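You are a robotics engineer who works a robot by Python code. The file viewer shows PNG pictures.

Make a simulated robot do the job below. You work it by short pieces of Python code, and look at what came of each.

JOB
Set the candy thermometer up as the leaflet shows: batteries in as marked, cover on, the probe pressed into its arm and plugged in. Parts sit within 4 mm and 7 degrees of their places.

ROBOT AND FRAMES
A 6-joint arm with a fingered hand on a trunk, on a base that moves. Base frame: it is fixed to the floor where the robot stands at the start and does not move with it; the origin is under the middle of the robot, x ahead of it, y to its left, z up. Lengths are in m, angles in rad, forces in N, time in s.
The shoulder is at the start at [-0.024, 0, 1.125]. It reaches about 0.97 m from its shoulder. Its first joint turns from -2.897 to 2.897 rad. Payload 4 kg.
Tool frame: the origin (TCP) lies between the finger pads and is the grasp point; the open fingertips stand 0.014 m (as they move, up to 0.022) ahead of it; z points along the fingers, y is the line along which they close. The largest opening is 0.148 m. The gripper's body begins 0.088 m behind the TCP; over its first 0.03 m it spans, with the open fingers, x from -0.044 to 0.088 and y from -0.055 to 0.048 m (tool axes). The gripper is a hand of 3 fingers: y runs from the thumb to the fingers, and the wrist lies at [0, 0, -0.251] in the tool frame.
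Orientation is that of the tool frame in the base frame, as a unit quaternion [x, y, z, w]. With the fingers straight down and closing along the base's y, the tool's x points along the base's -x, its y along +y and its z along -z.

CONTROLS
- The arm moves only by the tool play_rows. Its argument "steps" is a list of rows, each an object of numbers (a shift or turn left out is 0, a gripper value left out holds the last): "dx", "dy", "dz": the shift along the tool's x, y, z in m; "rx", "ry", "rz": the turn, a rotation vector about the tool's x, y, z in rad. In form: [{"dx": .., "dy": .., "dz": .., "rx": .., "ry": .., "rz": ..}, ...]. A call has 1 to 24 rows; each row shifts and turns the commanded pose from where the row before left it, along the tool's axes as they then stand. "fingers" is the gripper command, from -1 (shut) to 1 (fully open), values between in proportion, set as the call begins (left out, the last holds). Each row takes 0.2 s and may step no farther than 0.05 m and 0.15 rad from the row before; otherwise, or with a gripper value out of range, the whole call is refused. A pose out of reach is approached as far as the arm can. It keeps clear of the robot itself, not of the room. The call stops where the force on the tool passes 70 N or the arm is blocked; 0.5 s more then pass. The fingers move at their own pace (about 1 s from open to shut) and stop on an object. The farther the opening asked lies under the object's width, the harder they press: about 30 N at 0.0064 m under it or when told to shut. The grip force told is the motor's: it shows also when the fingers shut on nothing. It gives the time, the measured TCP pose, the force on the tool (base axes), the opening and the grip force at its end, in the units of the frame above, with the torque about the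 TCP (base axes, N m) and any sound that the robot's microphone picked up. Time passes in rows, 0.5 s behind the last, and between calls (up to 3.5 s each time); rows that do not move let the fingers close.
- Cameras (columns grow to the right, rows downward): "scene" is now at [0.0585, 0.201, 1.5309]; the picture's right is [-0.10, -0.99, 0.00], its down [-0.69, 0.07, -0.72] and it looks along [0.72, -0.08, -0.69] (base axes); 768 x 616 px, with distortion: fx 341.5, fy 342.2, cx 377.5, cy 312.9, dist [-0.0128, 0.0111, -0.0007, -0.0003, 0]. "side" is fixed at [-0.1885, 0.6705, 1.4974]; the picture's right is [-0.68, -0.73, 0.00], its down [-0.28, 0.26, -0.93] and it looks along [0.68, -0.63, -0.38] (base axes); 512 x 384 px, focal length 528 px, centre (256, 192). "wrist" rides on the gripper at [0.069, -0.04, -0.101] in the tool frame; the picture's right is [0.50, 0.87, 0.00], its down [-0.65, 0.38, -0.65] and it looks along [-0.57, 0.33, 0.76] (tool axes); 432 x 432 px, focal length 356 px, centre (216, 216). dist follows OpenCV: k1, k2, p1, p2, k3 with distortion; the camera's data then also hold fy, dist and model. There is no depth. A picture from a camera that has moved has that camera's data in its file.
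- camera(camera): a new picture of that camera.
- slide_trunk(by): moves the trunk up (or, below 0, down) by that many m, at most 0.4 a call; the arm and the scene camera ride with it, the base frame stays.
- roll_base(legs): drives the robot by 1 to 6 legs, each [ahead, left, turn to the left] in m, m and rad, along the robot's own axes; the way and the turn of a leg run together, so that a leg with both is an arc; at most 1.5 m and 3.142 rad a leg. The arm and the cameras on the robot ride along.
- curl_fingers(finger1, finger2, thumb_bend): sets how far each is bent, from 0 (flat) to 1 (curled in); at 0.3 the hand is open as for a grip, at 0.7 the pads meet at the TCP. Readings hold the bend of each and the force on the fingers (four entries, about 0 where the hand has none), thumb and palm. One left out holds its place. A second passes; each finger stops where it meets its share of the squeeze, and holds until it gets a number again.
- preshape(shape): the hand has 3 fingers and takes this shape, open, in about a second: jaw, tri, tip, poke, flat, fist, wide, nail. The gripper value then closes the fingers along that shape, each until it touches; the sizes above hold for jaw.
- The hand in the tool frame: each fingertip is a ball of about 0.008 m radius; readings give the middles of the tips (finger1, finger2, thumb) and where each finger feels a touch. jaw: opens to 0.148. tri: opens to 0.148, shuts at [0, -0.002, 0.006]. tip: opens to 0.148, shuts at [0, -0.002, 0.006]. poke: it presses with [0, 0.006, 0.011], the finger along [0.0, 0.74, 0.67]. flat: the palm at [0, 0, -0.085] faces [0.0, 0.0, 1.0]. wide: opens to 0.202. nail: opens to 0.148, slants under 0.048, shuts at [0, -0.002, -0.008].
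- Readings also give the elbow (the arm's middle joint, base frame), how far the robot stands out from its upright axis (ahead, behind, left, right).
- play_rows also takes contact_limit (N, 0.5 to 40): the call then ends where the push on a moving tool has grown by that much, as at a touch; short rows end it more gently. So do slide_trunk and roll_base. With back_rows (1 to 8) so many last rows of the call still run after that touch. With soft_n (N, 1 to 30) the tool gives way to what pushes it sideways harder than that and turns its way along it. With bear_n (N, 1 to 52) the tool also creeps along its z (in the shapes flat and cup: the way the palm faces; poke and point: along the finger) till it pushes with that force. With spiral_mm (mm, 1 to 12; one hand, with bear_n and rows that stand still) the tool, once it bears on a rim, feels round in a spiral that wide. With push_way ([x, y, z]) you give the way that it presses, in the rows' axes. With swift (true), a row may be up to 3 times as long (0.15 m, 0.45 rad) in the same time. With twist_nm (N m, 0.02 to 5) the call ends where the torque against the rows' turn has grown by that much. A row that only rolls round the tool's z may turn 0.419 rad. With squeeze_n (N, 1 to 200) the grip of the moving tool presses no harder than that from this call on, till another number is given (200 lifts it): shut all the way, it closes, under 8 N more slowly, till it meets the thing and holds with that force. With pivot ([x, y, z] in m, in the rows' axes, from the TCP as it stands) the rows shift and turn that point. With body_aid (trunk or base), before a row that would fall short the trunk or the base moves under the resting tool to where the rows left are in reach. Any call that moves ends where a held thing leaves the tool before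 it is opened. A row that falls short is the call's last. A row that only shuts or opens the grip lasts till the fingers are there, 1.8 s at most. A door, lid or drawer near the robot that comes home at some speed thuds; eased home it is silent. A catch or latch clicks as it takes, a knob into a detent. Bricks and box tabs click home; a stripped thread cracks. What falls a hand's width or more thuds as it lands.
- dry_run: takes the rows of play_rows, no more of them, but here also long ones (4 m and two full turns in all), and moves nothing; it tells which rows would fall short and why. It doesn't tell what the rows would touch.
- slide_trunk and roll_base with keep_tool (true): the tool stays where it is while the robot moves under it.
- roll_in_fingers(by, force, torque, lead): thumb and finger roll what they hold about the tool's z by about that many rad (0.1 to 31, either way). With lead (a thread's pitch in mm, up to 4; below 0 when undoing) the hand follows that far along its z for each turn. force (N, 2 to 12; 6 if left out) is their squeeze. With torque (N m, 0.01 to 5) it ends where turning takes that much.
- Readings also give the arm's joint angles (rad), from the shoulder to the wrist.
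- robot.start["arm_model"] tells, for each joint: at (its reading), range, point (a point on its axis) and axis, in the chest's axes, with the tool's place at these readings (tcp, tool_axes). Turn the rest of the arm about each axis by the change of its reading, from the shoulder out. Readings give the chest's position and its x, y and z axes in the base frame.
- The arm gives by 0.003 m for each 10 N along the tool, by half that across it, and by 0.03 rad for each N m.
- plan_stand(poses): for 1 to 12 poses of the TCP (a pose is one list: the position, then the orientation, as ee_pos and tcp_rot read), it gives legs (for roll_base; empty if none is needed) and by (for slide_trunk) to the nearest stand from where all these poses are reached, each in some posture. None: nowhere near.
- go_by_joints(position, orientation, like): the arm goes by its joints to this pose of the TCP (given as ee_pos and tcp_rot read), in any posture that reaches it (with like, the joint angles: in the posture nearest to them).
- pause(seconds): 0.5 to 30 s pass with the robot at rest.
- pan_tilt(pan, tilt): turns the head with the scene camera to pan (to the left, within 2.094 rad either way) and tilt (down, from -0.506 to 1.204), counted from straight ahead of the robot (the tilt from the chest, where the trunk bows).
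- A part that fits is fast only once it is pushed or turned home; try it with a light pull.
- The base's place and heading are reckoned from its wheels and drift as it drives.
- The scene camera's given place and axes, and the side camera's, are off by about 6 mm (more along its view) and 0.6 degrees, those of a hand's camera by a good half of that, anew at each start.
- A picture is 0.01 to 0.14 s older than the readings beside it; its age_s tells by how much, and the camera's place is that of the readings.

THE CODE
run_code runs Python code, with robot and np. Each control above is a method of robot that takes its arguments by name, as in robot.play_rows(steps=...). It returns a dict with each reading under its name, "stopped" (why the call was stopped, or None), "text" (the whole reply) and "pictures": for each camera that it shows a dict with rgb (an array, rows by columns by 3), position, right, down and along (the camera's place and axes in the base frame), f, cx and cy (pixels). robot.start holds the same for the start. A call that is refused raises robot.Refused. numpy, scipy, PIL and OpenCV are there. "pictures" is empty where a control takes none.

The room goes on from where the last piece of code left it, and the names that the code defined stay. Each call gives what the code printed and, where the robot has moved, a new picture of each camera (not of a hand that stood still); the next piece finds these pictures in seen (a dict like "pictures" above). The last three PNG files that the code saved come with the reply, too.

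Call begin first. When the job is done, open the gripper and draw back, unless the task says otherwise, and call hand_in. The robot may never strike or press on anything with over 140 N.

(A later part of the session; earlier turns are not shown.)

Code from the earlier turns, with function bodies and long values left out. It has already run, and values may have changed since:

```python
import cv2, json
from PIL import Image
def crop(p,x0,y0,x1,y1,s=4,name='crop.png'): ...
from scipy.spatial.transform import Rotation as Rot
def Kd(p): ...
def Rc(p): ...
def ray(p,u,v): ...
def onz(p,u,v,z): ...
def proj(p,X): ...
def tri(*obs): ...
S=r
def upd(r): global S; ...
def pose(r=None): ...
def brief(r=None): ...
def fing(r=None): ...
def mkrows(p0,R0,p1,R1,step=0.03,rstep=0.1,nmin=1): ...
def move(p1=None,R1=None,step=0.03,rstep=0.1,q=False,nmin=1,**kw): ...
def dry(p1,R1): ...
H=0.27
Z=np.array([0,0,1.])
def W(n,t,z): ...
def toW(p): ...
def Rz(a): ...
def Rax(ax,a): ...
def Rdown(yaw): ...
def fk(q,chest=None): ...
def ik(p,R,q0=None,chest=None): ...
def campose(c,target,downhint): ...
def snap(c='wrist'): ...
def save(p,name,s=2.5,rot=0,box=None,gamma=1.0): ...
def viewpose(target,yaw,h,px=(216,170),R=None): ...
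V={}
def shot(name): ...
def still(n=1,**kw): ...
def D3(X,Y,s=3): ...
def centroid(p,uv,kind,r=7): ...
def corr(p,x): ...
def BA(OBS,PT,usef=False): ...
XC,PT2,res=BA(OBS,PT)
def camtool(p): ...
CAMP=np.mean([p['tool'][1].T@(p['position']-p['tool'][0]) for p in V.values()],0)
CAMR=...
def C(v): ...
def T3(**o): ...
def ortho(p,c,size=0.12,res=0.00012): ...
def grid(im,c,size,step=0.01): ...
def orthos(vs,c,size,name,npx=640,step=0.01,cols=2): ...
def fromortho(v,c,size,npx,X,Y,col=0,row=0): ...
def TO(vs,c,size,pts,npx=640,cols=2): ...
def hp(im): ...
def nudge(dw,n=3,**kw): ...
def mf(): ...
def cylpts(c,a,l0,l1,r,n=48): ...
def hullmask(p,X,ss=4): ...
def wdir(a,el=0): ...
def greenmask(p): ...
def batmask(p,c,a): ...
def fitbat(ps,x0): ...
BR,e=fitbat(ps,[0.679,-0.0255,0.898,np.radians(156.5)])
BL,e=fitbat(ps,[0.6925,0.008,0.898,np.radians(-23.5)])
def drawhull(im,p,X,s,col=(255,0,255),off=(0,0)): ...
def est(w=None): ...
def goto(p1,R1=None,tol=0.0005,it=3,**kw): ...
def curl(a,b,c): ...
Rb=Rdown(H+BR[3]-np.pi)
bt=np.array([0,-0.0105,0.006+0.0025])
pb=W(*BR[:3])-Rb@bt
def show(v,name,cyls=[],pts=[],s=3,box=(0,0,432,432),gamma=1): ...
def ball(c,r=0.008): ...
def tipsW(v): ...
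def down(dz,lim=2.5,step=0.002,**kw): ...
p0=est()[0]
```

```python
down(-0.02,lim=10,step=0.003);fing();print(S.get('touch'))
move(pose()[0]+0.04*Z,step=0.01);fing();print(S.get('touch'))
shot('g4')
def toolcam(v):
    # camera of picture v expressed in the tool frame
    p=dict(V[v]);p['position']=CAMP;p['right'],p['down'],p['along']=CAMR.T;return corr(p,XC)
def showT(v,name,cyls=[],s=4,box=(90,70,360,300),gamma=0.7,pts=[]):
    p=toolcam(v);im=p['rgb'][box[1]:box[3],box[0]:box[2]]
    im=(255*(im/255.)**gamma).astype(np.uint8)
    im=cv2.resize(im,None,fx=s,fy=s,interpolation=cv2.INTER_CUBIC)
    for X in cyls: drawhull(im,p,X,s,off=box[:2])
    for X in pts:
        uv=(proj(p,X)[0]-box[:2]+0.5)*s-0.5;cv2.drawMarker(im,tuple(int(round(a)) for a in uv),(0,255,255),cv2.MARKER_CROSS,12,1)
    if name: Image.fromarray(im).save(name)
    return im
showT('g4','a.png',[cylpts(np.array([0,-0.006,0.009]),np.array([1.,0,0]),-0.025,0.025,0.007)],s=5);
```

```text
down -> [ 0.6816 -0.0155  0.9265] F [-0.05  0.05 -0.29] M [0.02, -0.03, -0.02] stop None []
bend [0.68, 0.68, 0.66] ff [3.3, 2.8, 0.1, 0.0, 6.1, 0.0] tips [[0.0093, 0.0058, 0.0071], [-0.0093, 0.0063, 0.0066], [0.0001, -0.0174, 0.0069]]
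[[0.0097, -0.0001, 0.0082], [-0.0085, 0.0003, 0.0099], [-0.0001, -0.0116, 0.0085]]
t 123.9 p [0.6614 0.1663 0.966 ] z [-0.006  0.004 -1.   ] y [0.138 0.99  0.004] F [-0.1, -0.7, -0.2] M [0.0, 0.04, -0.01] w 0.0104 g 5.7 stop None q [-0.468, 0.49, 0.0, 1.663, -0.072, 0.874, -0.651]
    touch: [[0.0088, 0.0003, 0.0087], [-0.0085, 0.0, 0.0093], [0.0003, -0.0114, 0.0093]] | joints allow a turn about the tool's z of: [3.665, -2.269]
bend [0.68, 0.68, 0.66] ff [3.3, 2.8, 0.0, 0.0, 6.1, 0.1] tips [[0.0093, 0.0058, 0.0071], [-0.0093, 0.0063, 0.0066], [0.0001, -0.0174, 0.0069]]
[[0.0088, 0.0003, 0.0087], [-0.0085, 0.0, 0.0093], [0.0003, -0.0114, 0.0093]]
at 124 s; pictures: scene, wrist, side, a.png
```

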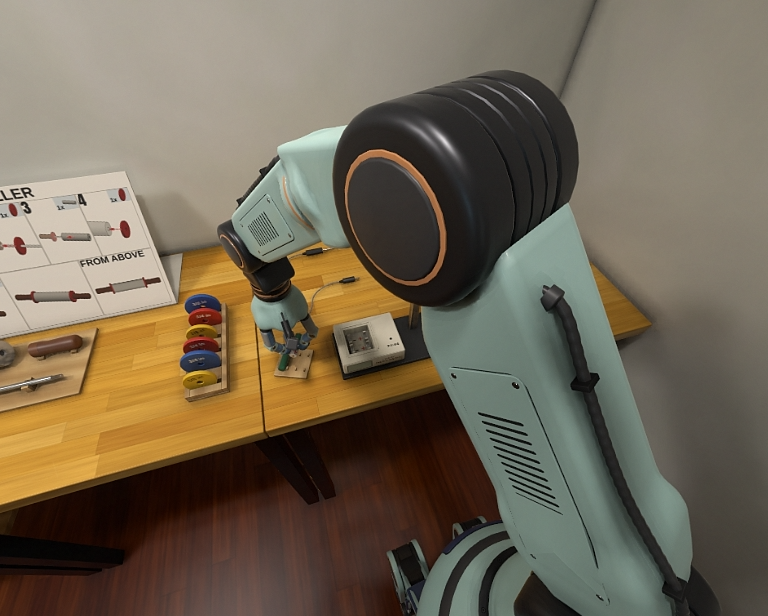

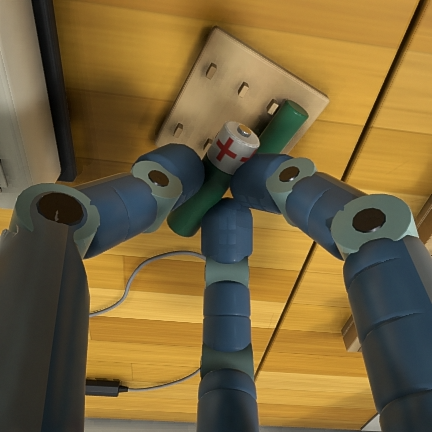

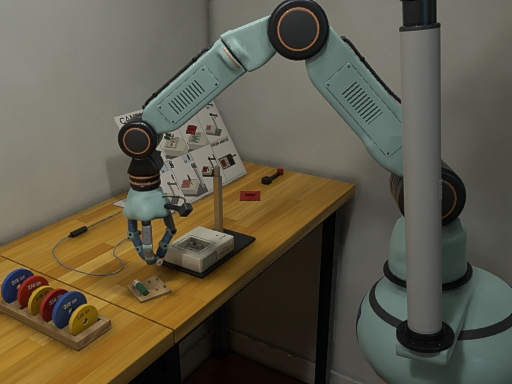

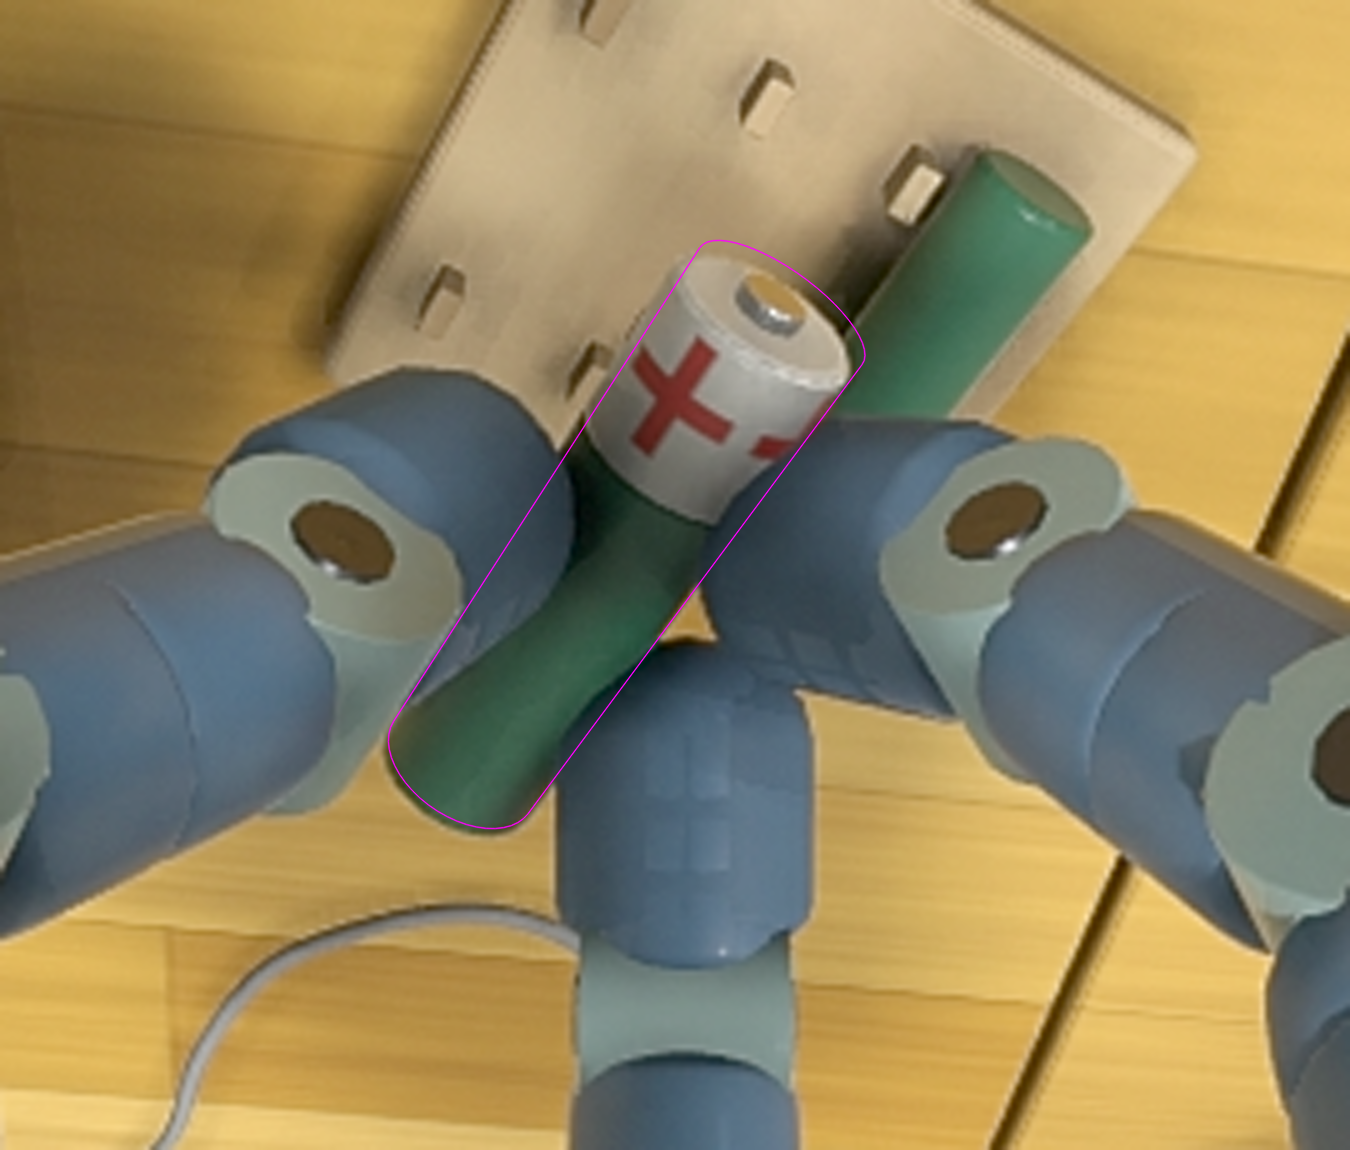

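```python
DA=np.radians(-1.0)
bt=np.array([-0.001,-0.0057,0.010])
SN=np.array([0.6616,-0.1453,0.921]);SF=np.array([0.6876,-0.1458,0.921])
R1=Rdown(H+np.pi/2+DA)
move(W(0.68,-0.04,0.985),R1,step=0.015,rstep=0.08,q=True)
pt=W(*SN)-R1@bt
move(np.r_[pt[:2],0.985],step=0.015,q=True)
goto(np.r_[pt[:2],0.962],R1,step=0.01)
shot('h1');fing()
posts=[W(n,t,0.9226) for n,t in [(0.6972,-0.1292),(0.6786,-0.1288),(0.6712,-0.1286),(0.6526,-0.1284),(0.6965,-0.1637),(0.6781,-0.1634),(0.6706,-0.1633),(0.652,-0.1628)]]
bayc=[W(n,t,0.9318) for n,t in [(0.7064,-0.1192),(0.7058,-0.1732),(0.6428,-0.1719),(0.6437,-0.1179)]]
show('h1','a.png',[np.array(bayc)],posts+[PT2['sock']+0.001*Z],s=4,box=(60,0,380,300),gamma=0.8);
```

```text
at [ 0.6556 -0.1462  0.9622] err mm [ 0.3 -0.  -0.2] rot 0.0031 F [0.1, 0.1, 0.5]
bend [0.68, 0.68, 0.66] ff [3.2, 2.8, 0.1, 0.1, 5.9, 0.1] tips [[0.0093, 0.0058, 0.0071], [-0.0093, 0.0063, 0.0066], [0.0001, -0.0174, 0.0069]]
at 134 s; pictures: scene, wrist, side, a.png
```

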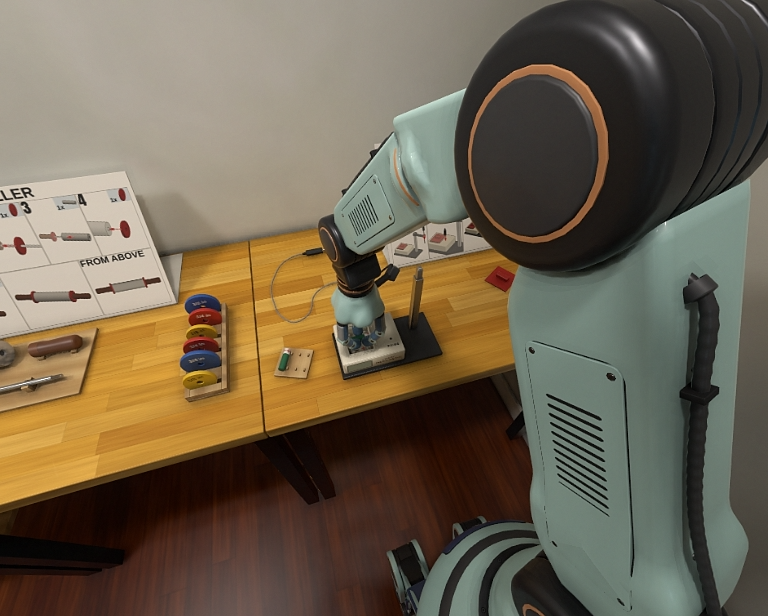

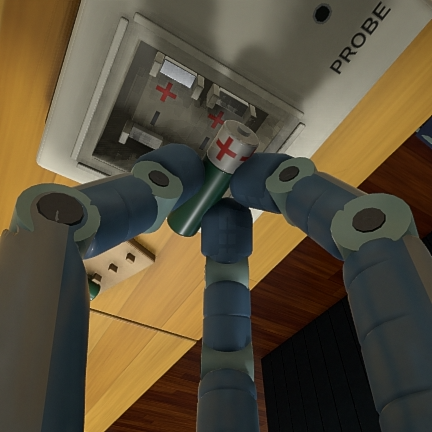

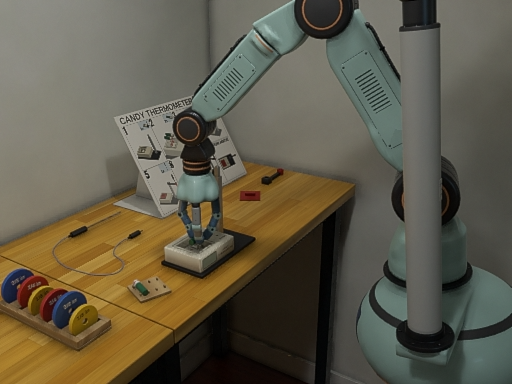

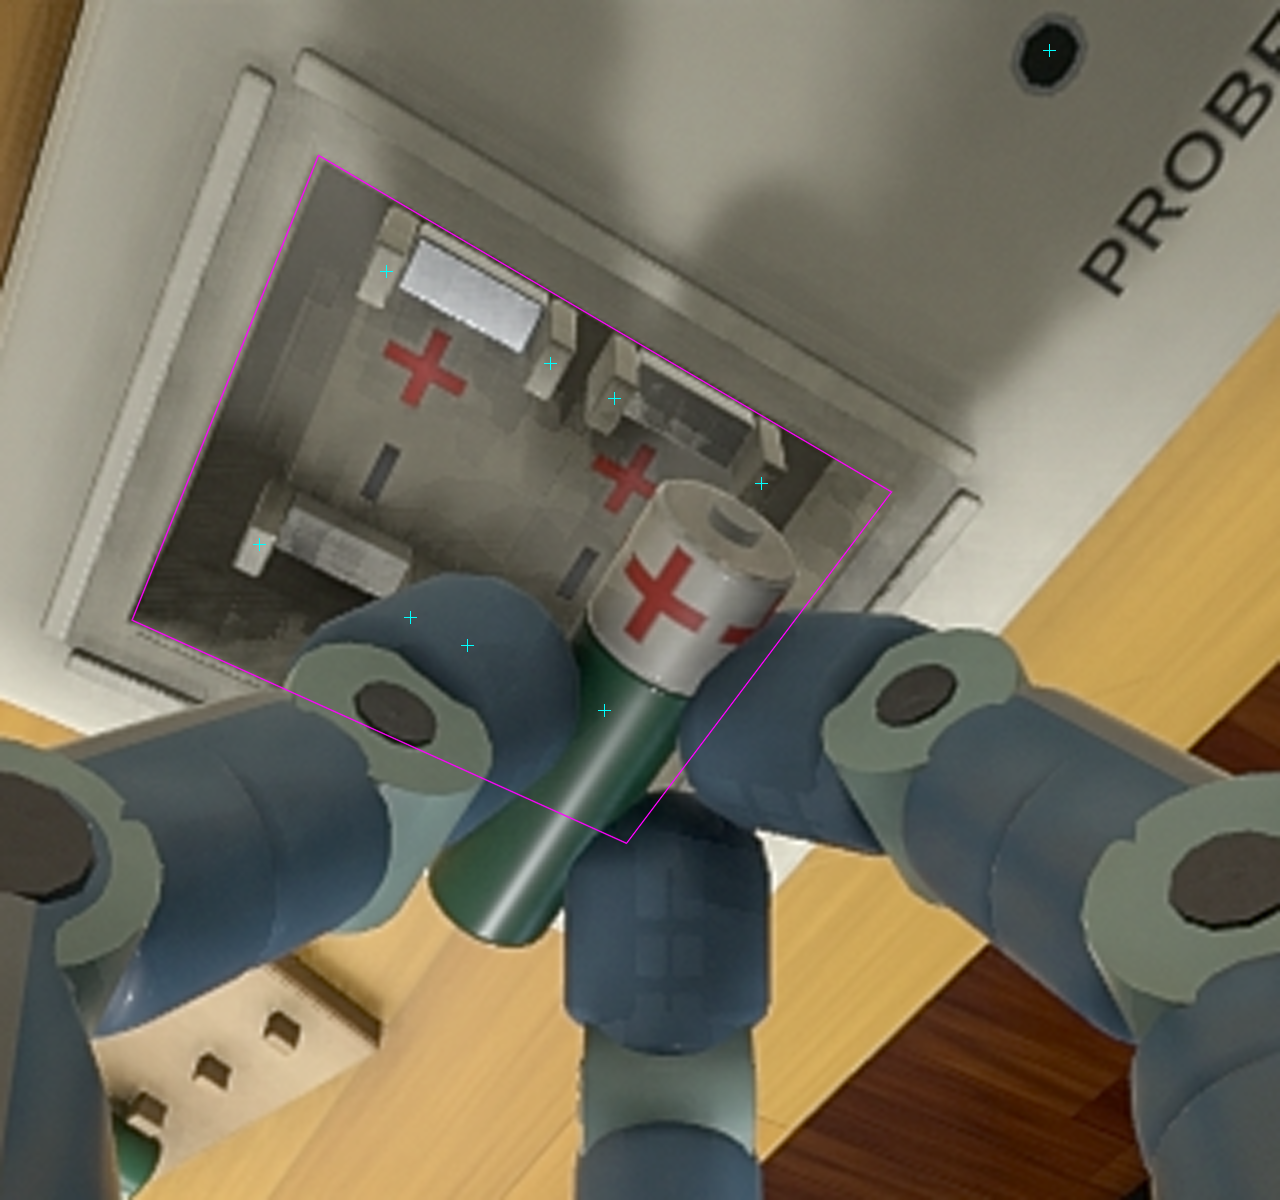

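```python
down(0.012,step=0.002)
down(0.02,step=0.001,lim=2.0);fing();print(S.get('touch'))
shot('h2')
seatN=cylpts(W(*SN),wdir(-np.pi/2+DA),-0.025,0.025,0.007);seatF=cylpts(W(*SF),wdir(-np.pi/2+DA),-0.025,0.025,0.007)
show('h2','a.png',[np.array(bayc),seatN],posts,s=4,box=(60,0,380,300),gamma=0.8);
```

```text
down -> [ 0.6559 -0.145   0.9501] F [ 0.13  0.   -0.27] M [0.02, 0.02, 0.01] stop None []
down -> [ 0.6566 -0.1455  0.9399] F [ 1.24 -0.21  0.86] M [0.04, -0.02, 0.01] stop stopped in row 11: the force on the tool changed by as much  []
bend [0.68, 0.69, 0.67] ff [1.8, 6.6, 0.0, 0.1, 5.3, 0.0] tips [[0.0093, 0.0058, 0.0071], [-0.0084, 0.0059, 0.0055], [0.0001, -0.0171, 0.0071]]
[[0.0089, 0.0002, 0.0101], [-0.0095, 0.0053, 0.0128], [-0.0002, -0.0122, 0.0103]]
at 139 s; pictures: scene, wrist, side, a.png
```

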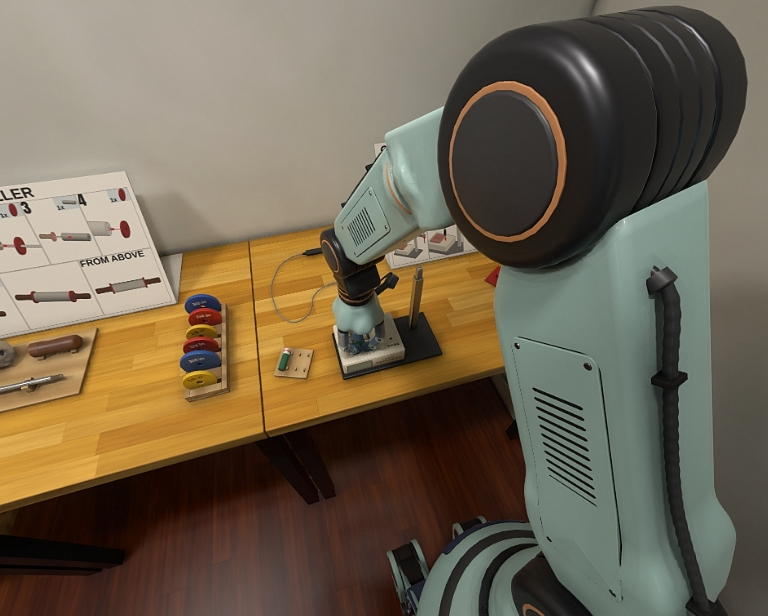

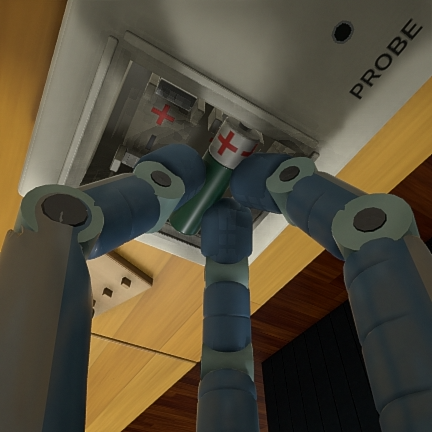

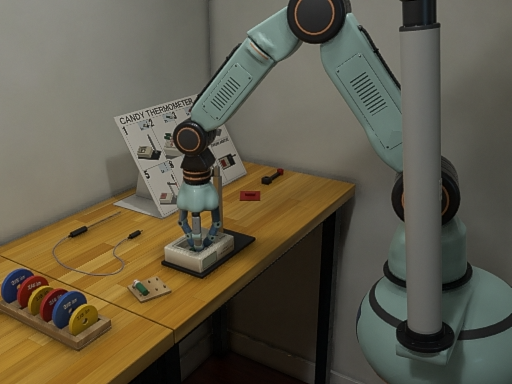

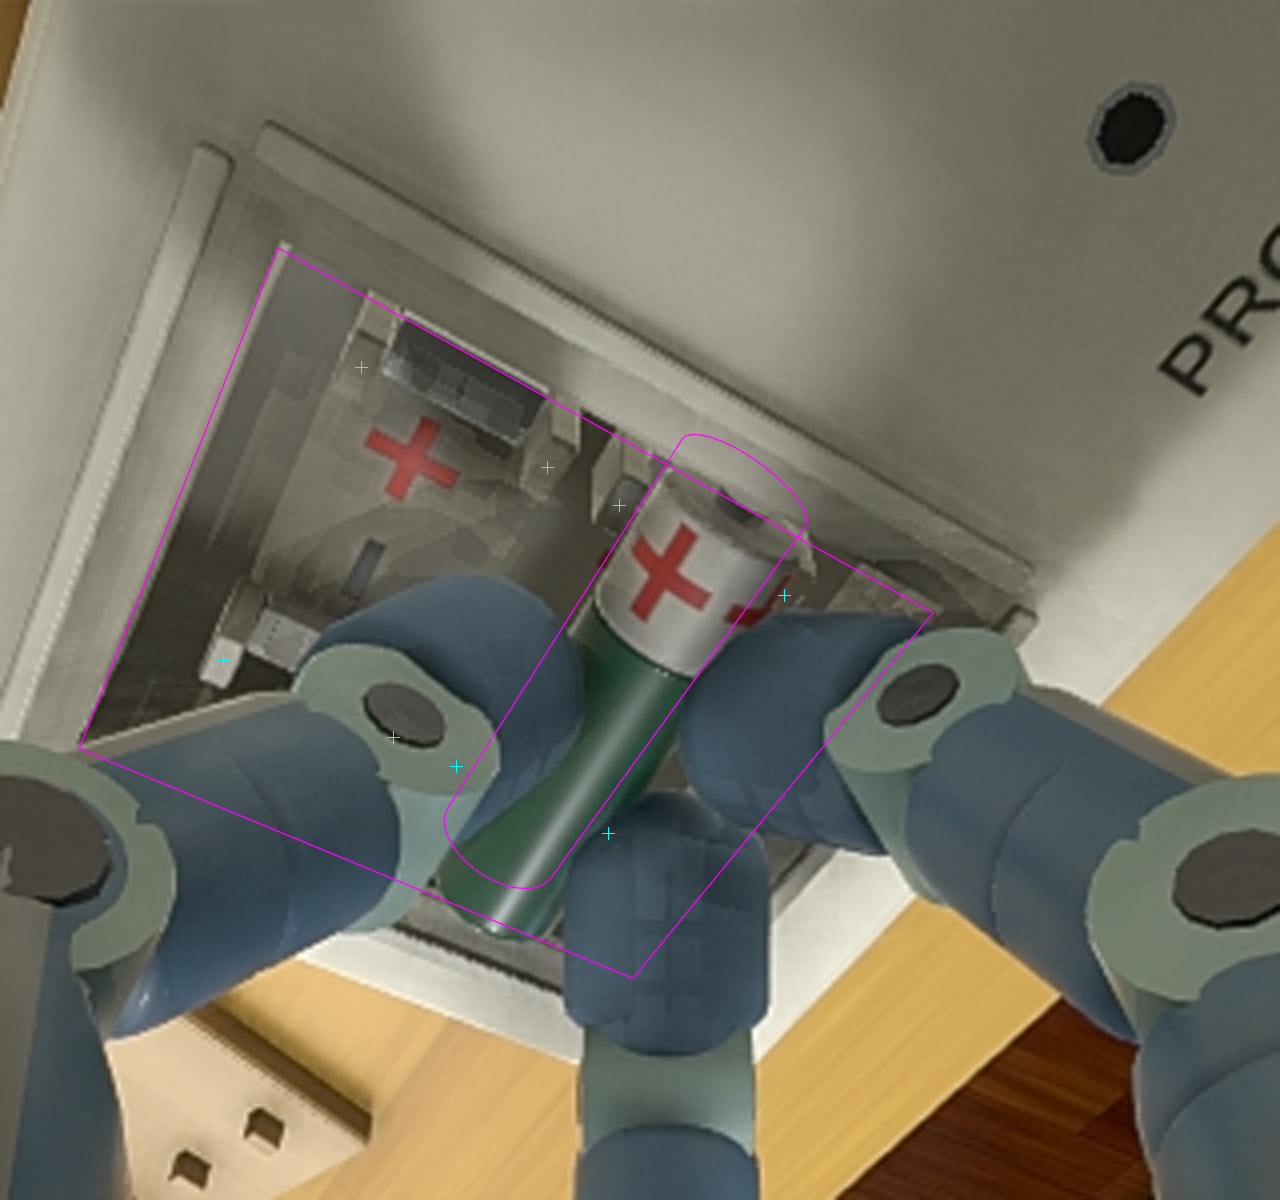

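```python
upd(robot.curl_fingers(thumb_bend=0.63));brief();fing();still(3);brief();fing()
shot('h3');show('h3','a.png',[np.array(bayc),seatN],posts,s=4,box=(60,0,380,300),gamma=0.8);
```

```text
t 140.6 p [0.6718 0.0338 0.9395] z [-0.001 -0.002 -1.   ] y [-0.969 -0.248  0.002] F [-2.0, 0.2, -0.2] M [0.0, 0.05, 0.02] w 0.0168 g 2.8 stop None q [-0.236, 0.38, 0.0, 1.944, -0.051, 0.688, -2.85]
    mean force: [-1.14, -0.56, 0.12] | touch: [[0.0106, 0.0062, 0.0123], [-0.0093, 0.0015, 0.0122], -]
bend [0.69, 0.69, 0.62] ff [3.0, 2.5, 0.0, 0.0, 0.1, 0.1] tips [[0.0091, 0.0045, 0.0064], [-0.0073, 0.0056, 0.0058], [-0.0003, -0.0256, 0.0064]]
t 141.3 p [0.6717 0.0338 0.9393] z [-0.001 -0.002 -1.   ] y [-0.969 -0.248  0.002] F [-1.4, -0.6, -0.5] M [0.01, 0.02, 0.01] w 0.0169 g 2.7 stop None q [-0.236, 0.38, 0.0, 1.944, -0.051, 0.688, -2.85]
    mean force: [-2.1, -0.32, -0.26] | touch: [[0.0108, 0.0048, 0.0118], [-0.009, 0.0025, 0.0123], -] | joints allow a turn about the tool's z of: [5.76, -0.175]
bend [0.69, 0.69, 0.62] ff [2.8, 2.7, 0.0, 0.1, 0.0, 0.0] tips [[0.0092, 0.0051, 0.0043], [-0.0077, 0.0044, 0.0055], [-0.0003, -0.0256, 0.0064]]
at 141 s; pictures: scene, wrist, side, a.png
```

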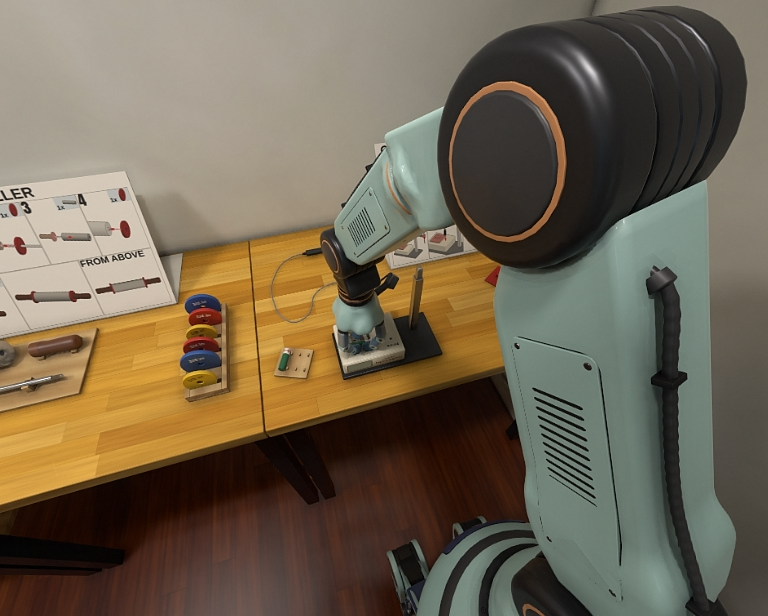

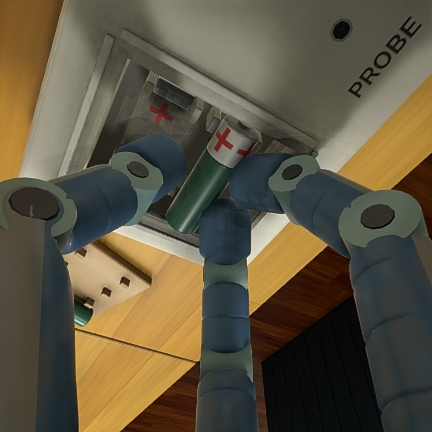

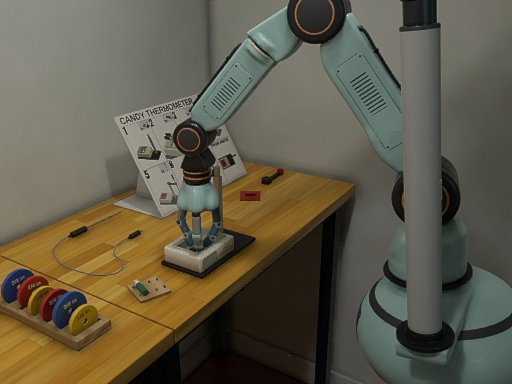

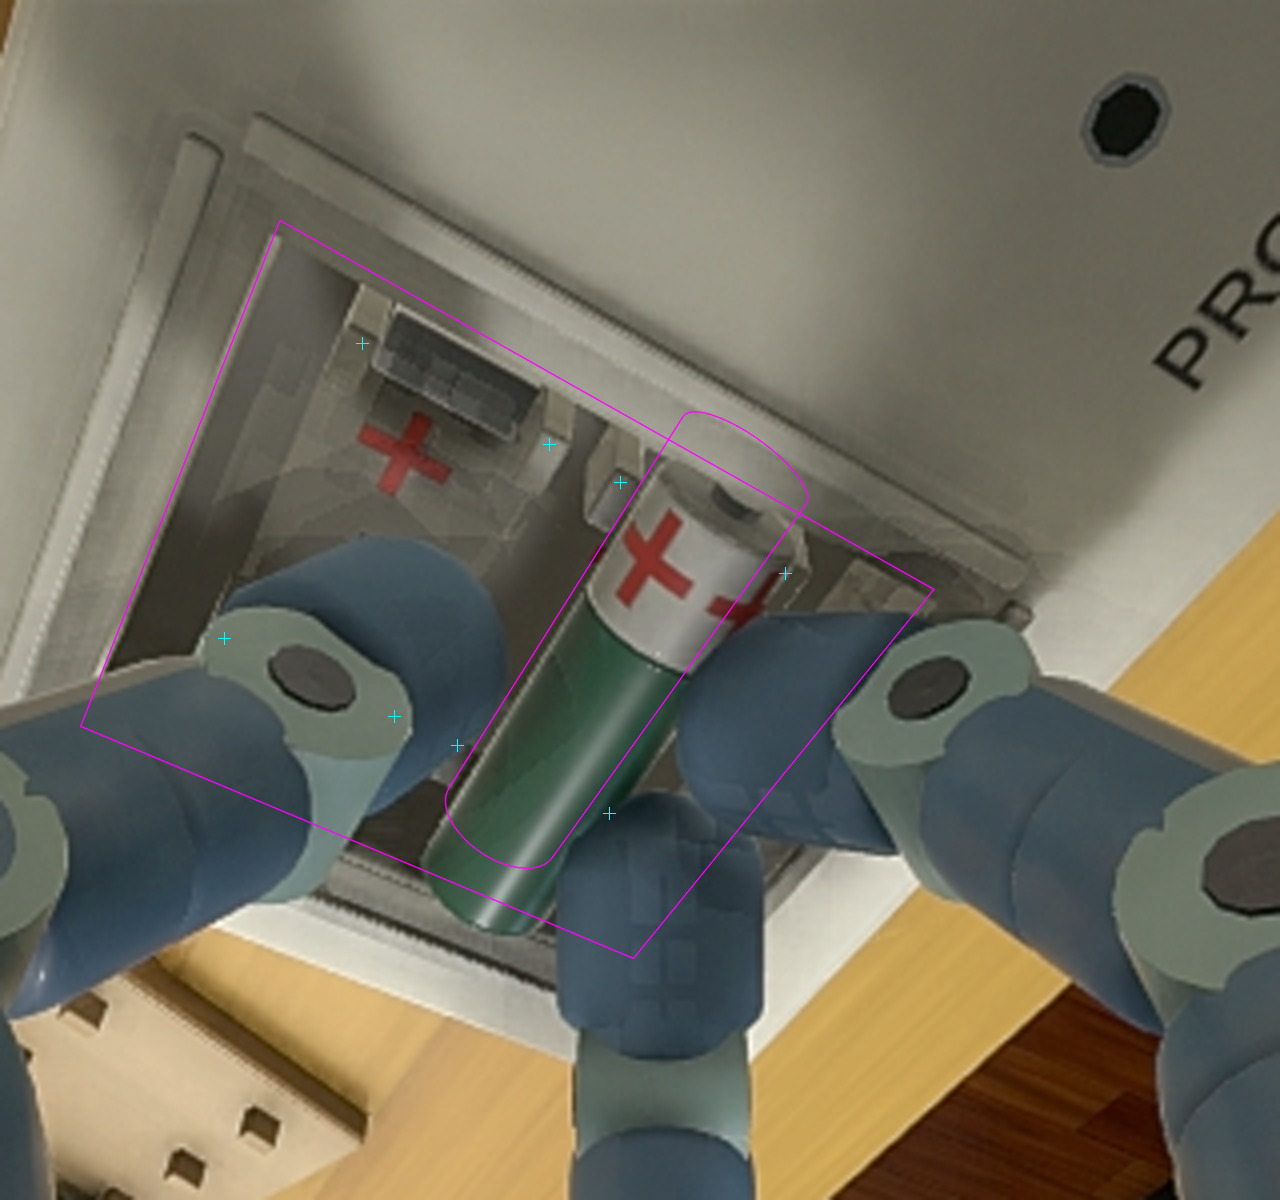

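```python
for i in range(3):
    nudge([0,0,0.0015],2);print(mf(),S['finger forces'],S.get('touch'),S.get('sound'))
down(-0.025,lim=10,step=0.003);fing()
shot('h4');show('h4','a.png',[np.array(bayc),seatN],posts,s=4,box=(60,0,380,300),gamma=0.8);
```

```text
[-1.66 -0.69  0.66] [0.5, 1.3, 0.1, 0.1, 0.0, 0.0] [[0.0104, -0.0003, 0.0143], [-0.009, -0.0001, 0.0145], None] None
[-2.43  0.06  0.11] [0.4, 1.5, 0.1, 0.0, 0.0, 0.0] [[0.0103, -0.0002, 0.0126], [-0.0094, -0.0003, 0.0141], None] None
[-1.   -0.44  0.01] [0.1, 1.0, 0.0, 0.0, 0.0, 0.1] [None, [-0.0085, -0.002, 0.0142], None] None
down -> [ 0.6569 -0.145   0.9695] F [-0.21  0.03 -0.36] M [-0.02, 0.03, -0.03] stop None []
bend [0.7, 0.7, 0.64] ff [0.0, 0.1, 0.0, 0.0, 0.1, 0.0] tips [[0.009, 0.0044, 0.0039], [-0.008, 0.0035, 0.0045], [0.0, -0.0205, 0.0056]]
at 147 s; pictures: scene, wrist, side, a.png
```

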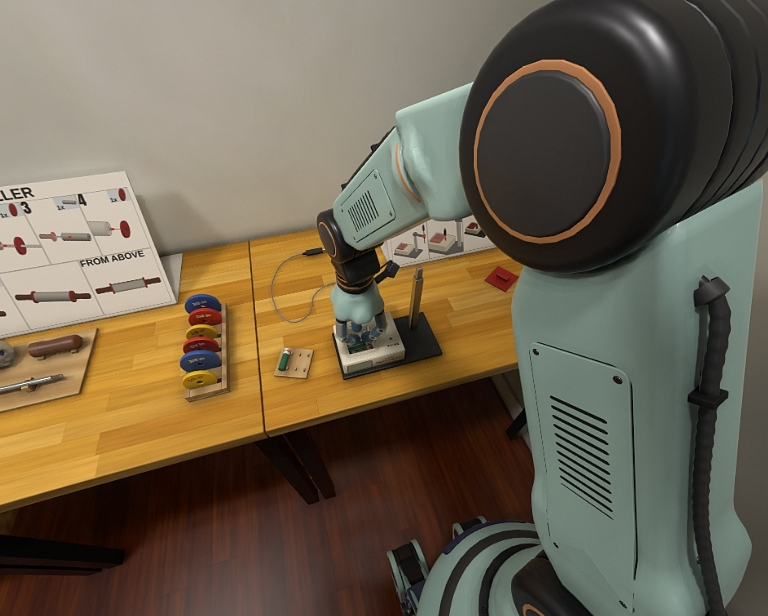

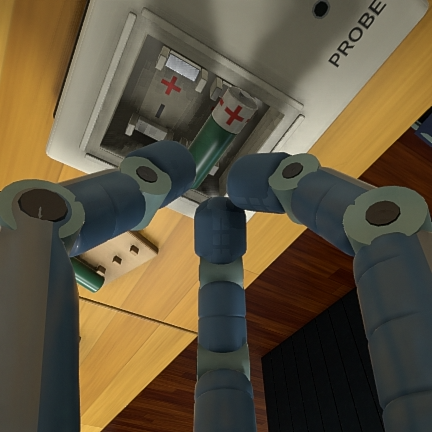

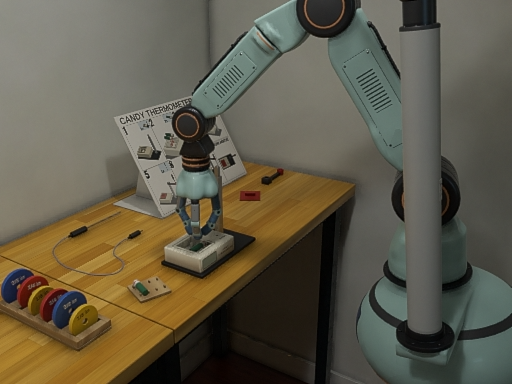

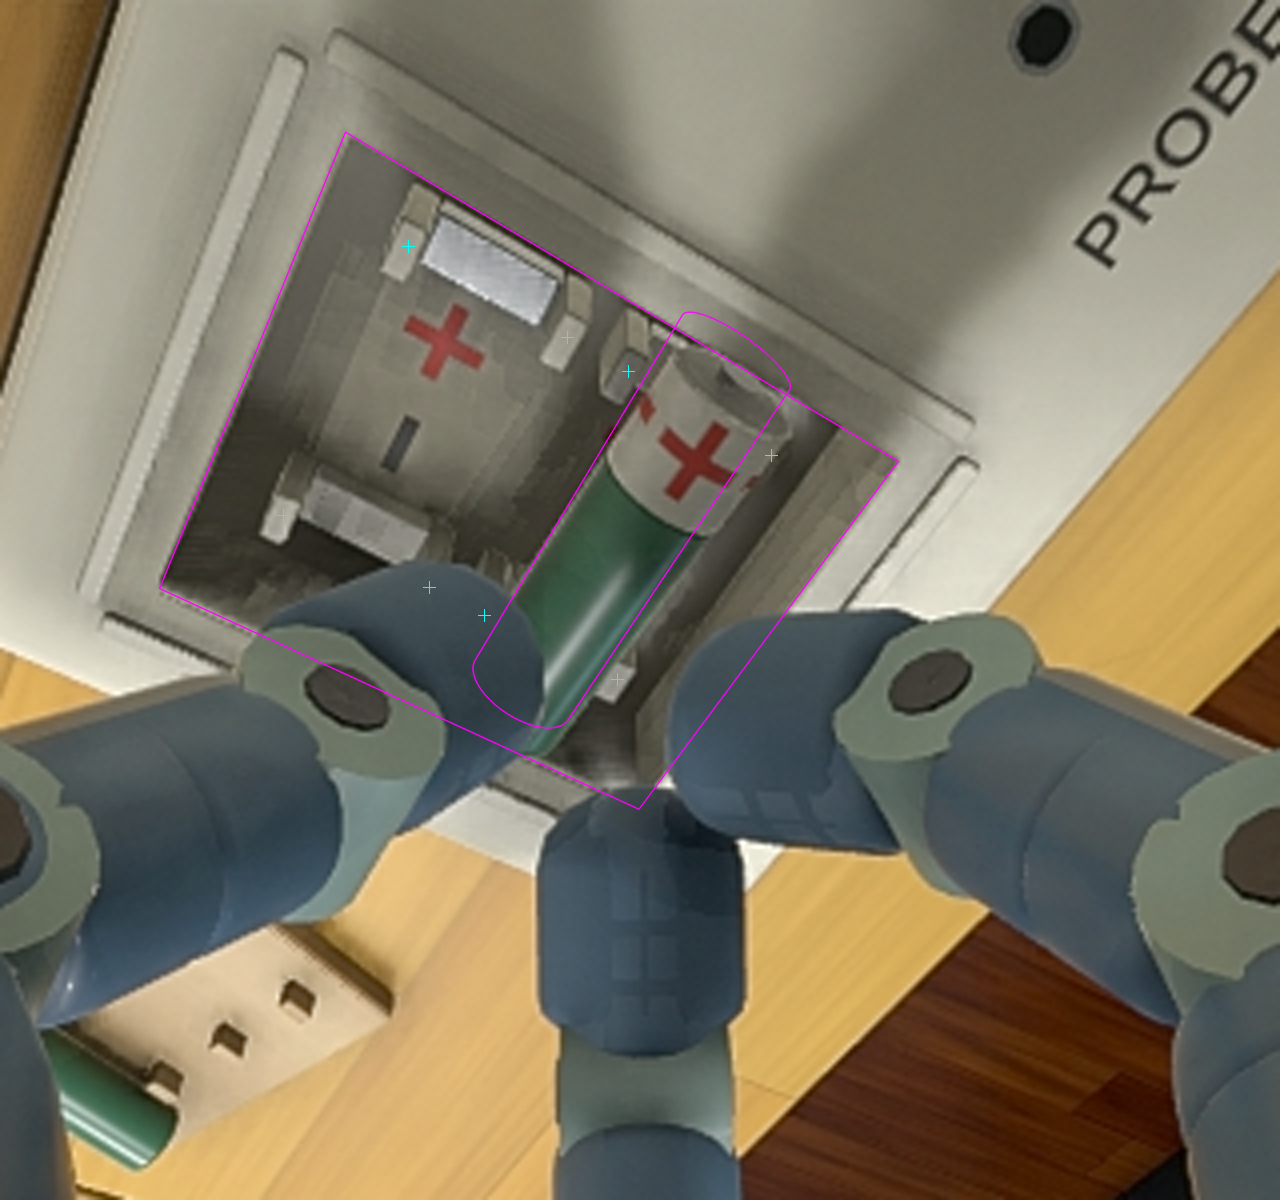

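```python
move(pose()[0]+0.03*Z,q=True,step=0.015)
upd(robot.preshape(shape='tip'))
def look(name,target,yaw,h,px=(216,130),R=None):
    p1,R1=viewpose(W(*target),yaw,h,px,R);move(p1,R1,q=True,step=0.02);still(2);return shot(name)
look('e1',(0.675,-0.14,0.925),H-0.52+0.3,0.19)
look('e2',(0.675,-0.145,0.925),H-0.52-1.57,0.18,px=(216,90))
B,e=fitbat([C('e1'),C('e2'),C('h4')][:2],[*SN,-np.pi/2+DA]);print(B,np.degrees(B[3]),e)
im=np.hstack([show(v,None,[seatN],posts,s=4,box=(120,20,320,220),gamma=0.8) for v in('e1','e2')]);Image.fromarray(im).save('a.png')
```

```text
[ 0.6621 -0.1439  0.9306 -1.5765] -90.32666686004323 234.96710626491836
at 161 s; pictures: scene, wrist, side, a.png
```

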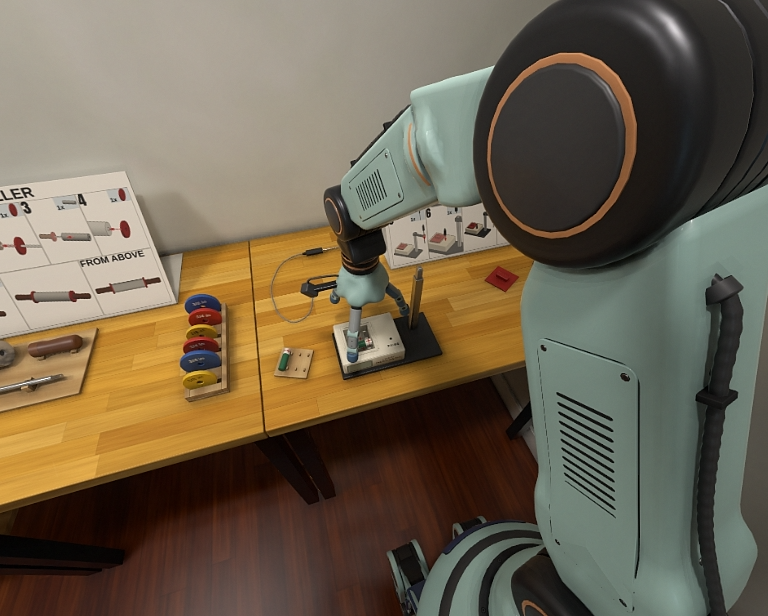

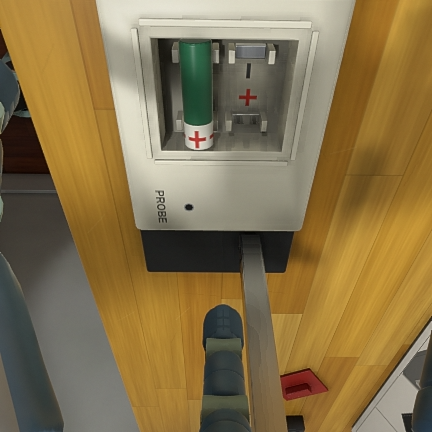

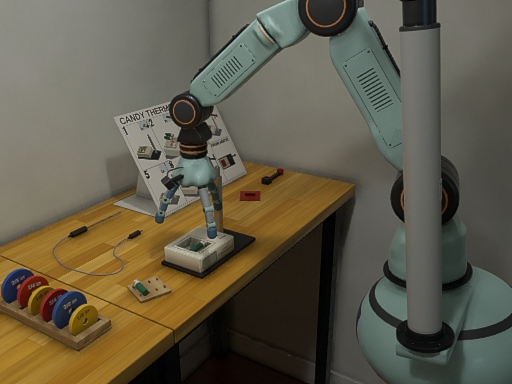

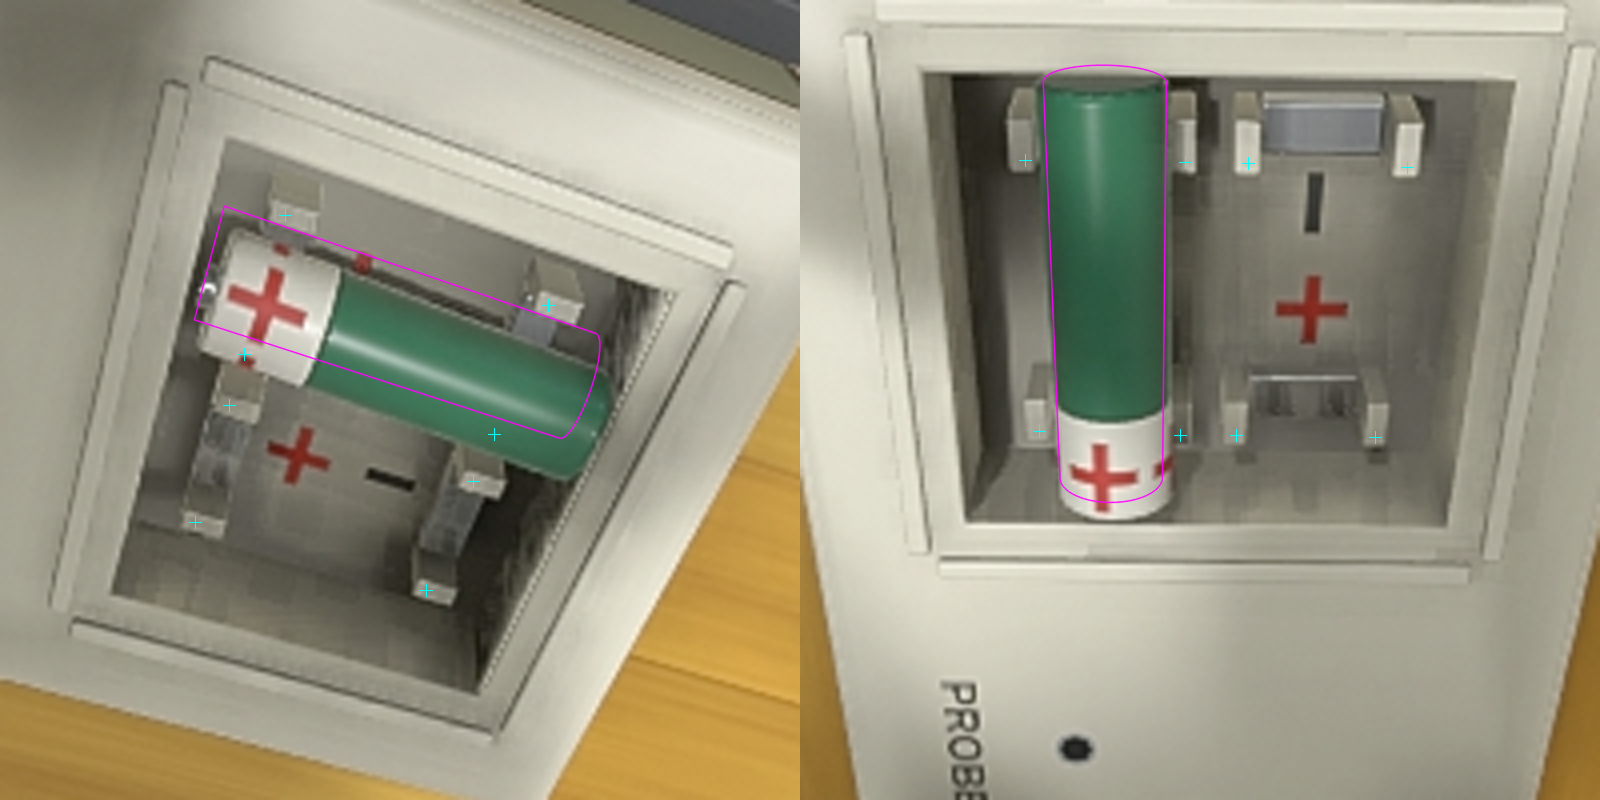

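```python
def B4(X,Y,box,s=4): return ((X+0.5)/s-0.5+box[0],(Y+0.5)/s-0.5+box[1])
b1=(120,20);b2=(60,0)
def TT(*o):
    X,e=tri(*[(C(v),*uv) for v,uv in o]);return toW(X),e
print('plus',TT(('e1',B4(267,305,b1)),('e2',B4(302,478,b1)),('h4',B4(697,461,b2))))
print('floor plus',TT(('e1',B4(298,455,b1)),('e2',B4(512,309,b1)),('h4',B4(444,341,b2))))
print('pad -',TT(('e1',B4(452,510,b1)),('e2',B4(523,128,b1)),('h4',B4(365,518,b2)),('d3',D3(665,830))))
print('pad +',TT(('e1',B4(221,453,b1)),('e2',B4(503,396,b1)),('h4',B4(490,270,b2)),('d3',D3(497,808))))
print('post',TT(('e1',B4(435,592,b1)),('e2',B4(607,148,b1)),('h4',B4(281,519,b2))))
im=np.hstack([show(v,None,s=8,box=b,gamma=0.8) for v,b in(('e1',(160,65,275,180)),('h4',(140,35,255,150)))]);Image.fromarray(im).save('a.png')
```

```text
plus (array([ 0.6606, -0.1627,  0.9331]), [0.0013, 0.0011, 0.0013])
floor plus (array([ 0.6885, -0.1516,  0.9098]), [0.0002, 0.0002, 0.0002])
pad - (array([ 0.6874, -0.1282,  0.915 ]), [0.0002, 0.0012, 0.0013, 0.0015])
pad + (array([ 0.6875, -0.1623,  0.916 ]), [0.001, 0.0013, 0.0011, 0.0009])
post (array([ 0.6974, -0.1277,  0.9214]), [0.0004, 0.0003, 0.0003])
at 161 s; pictures: a.png
```

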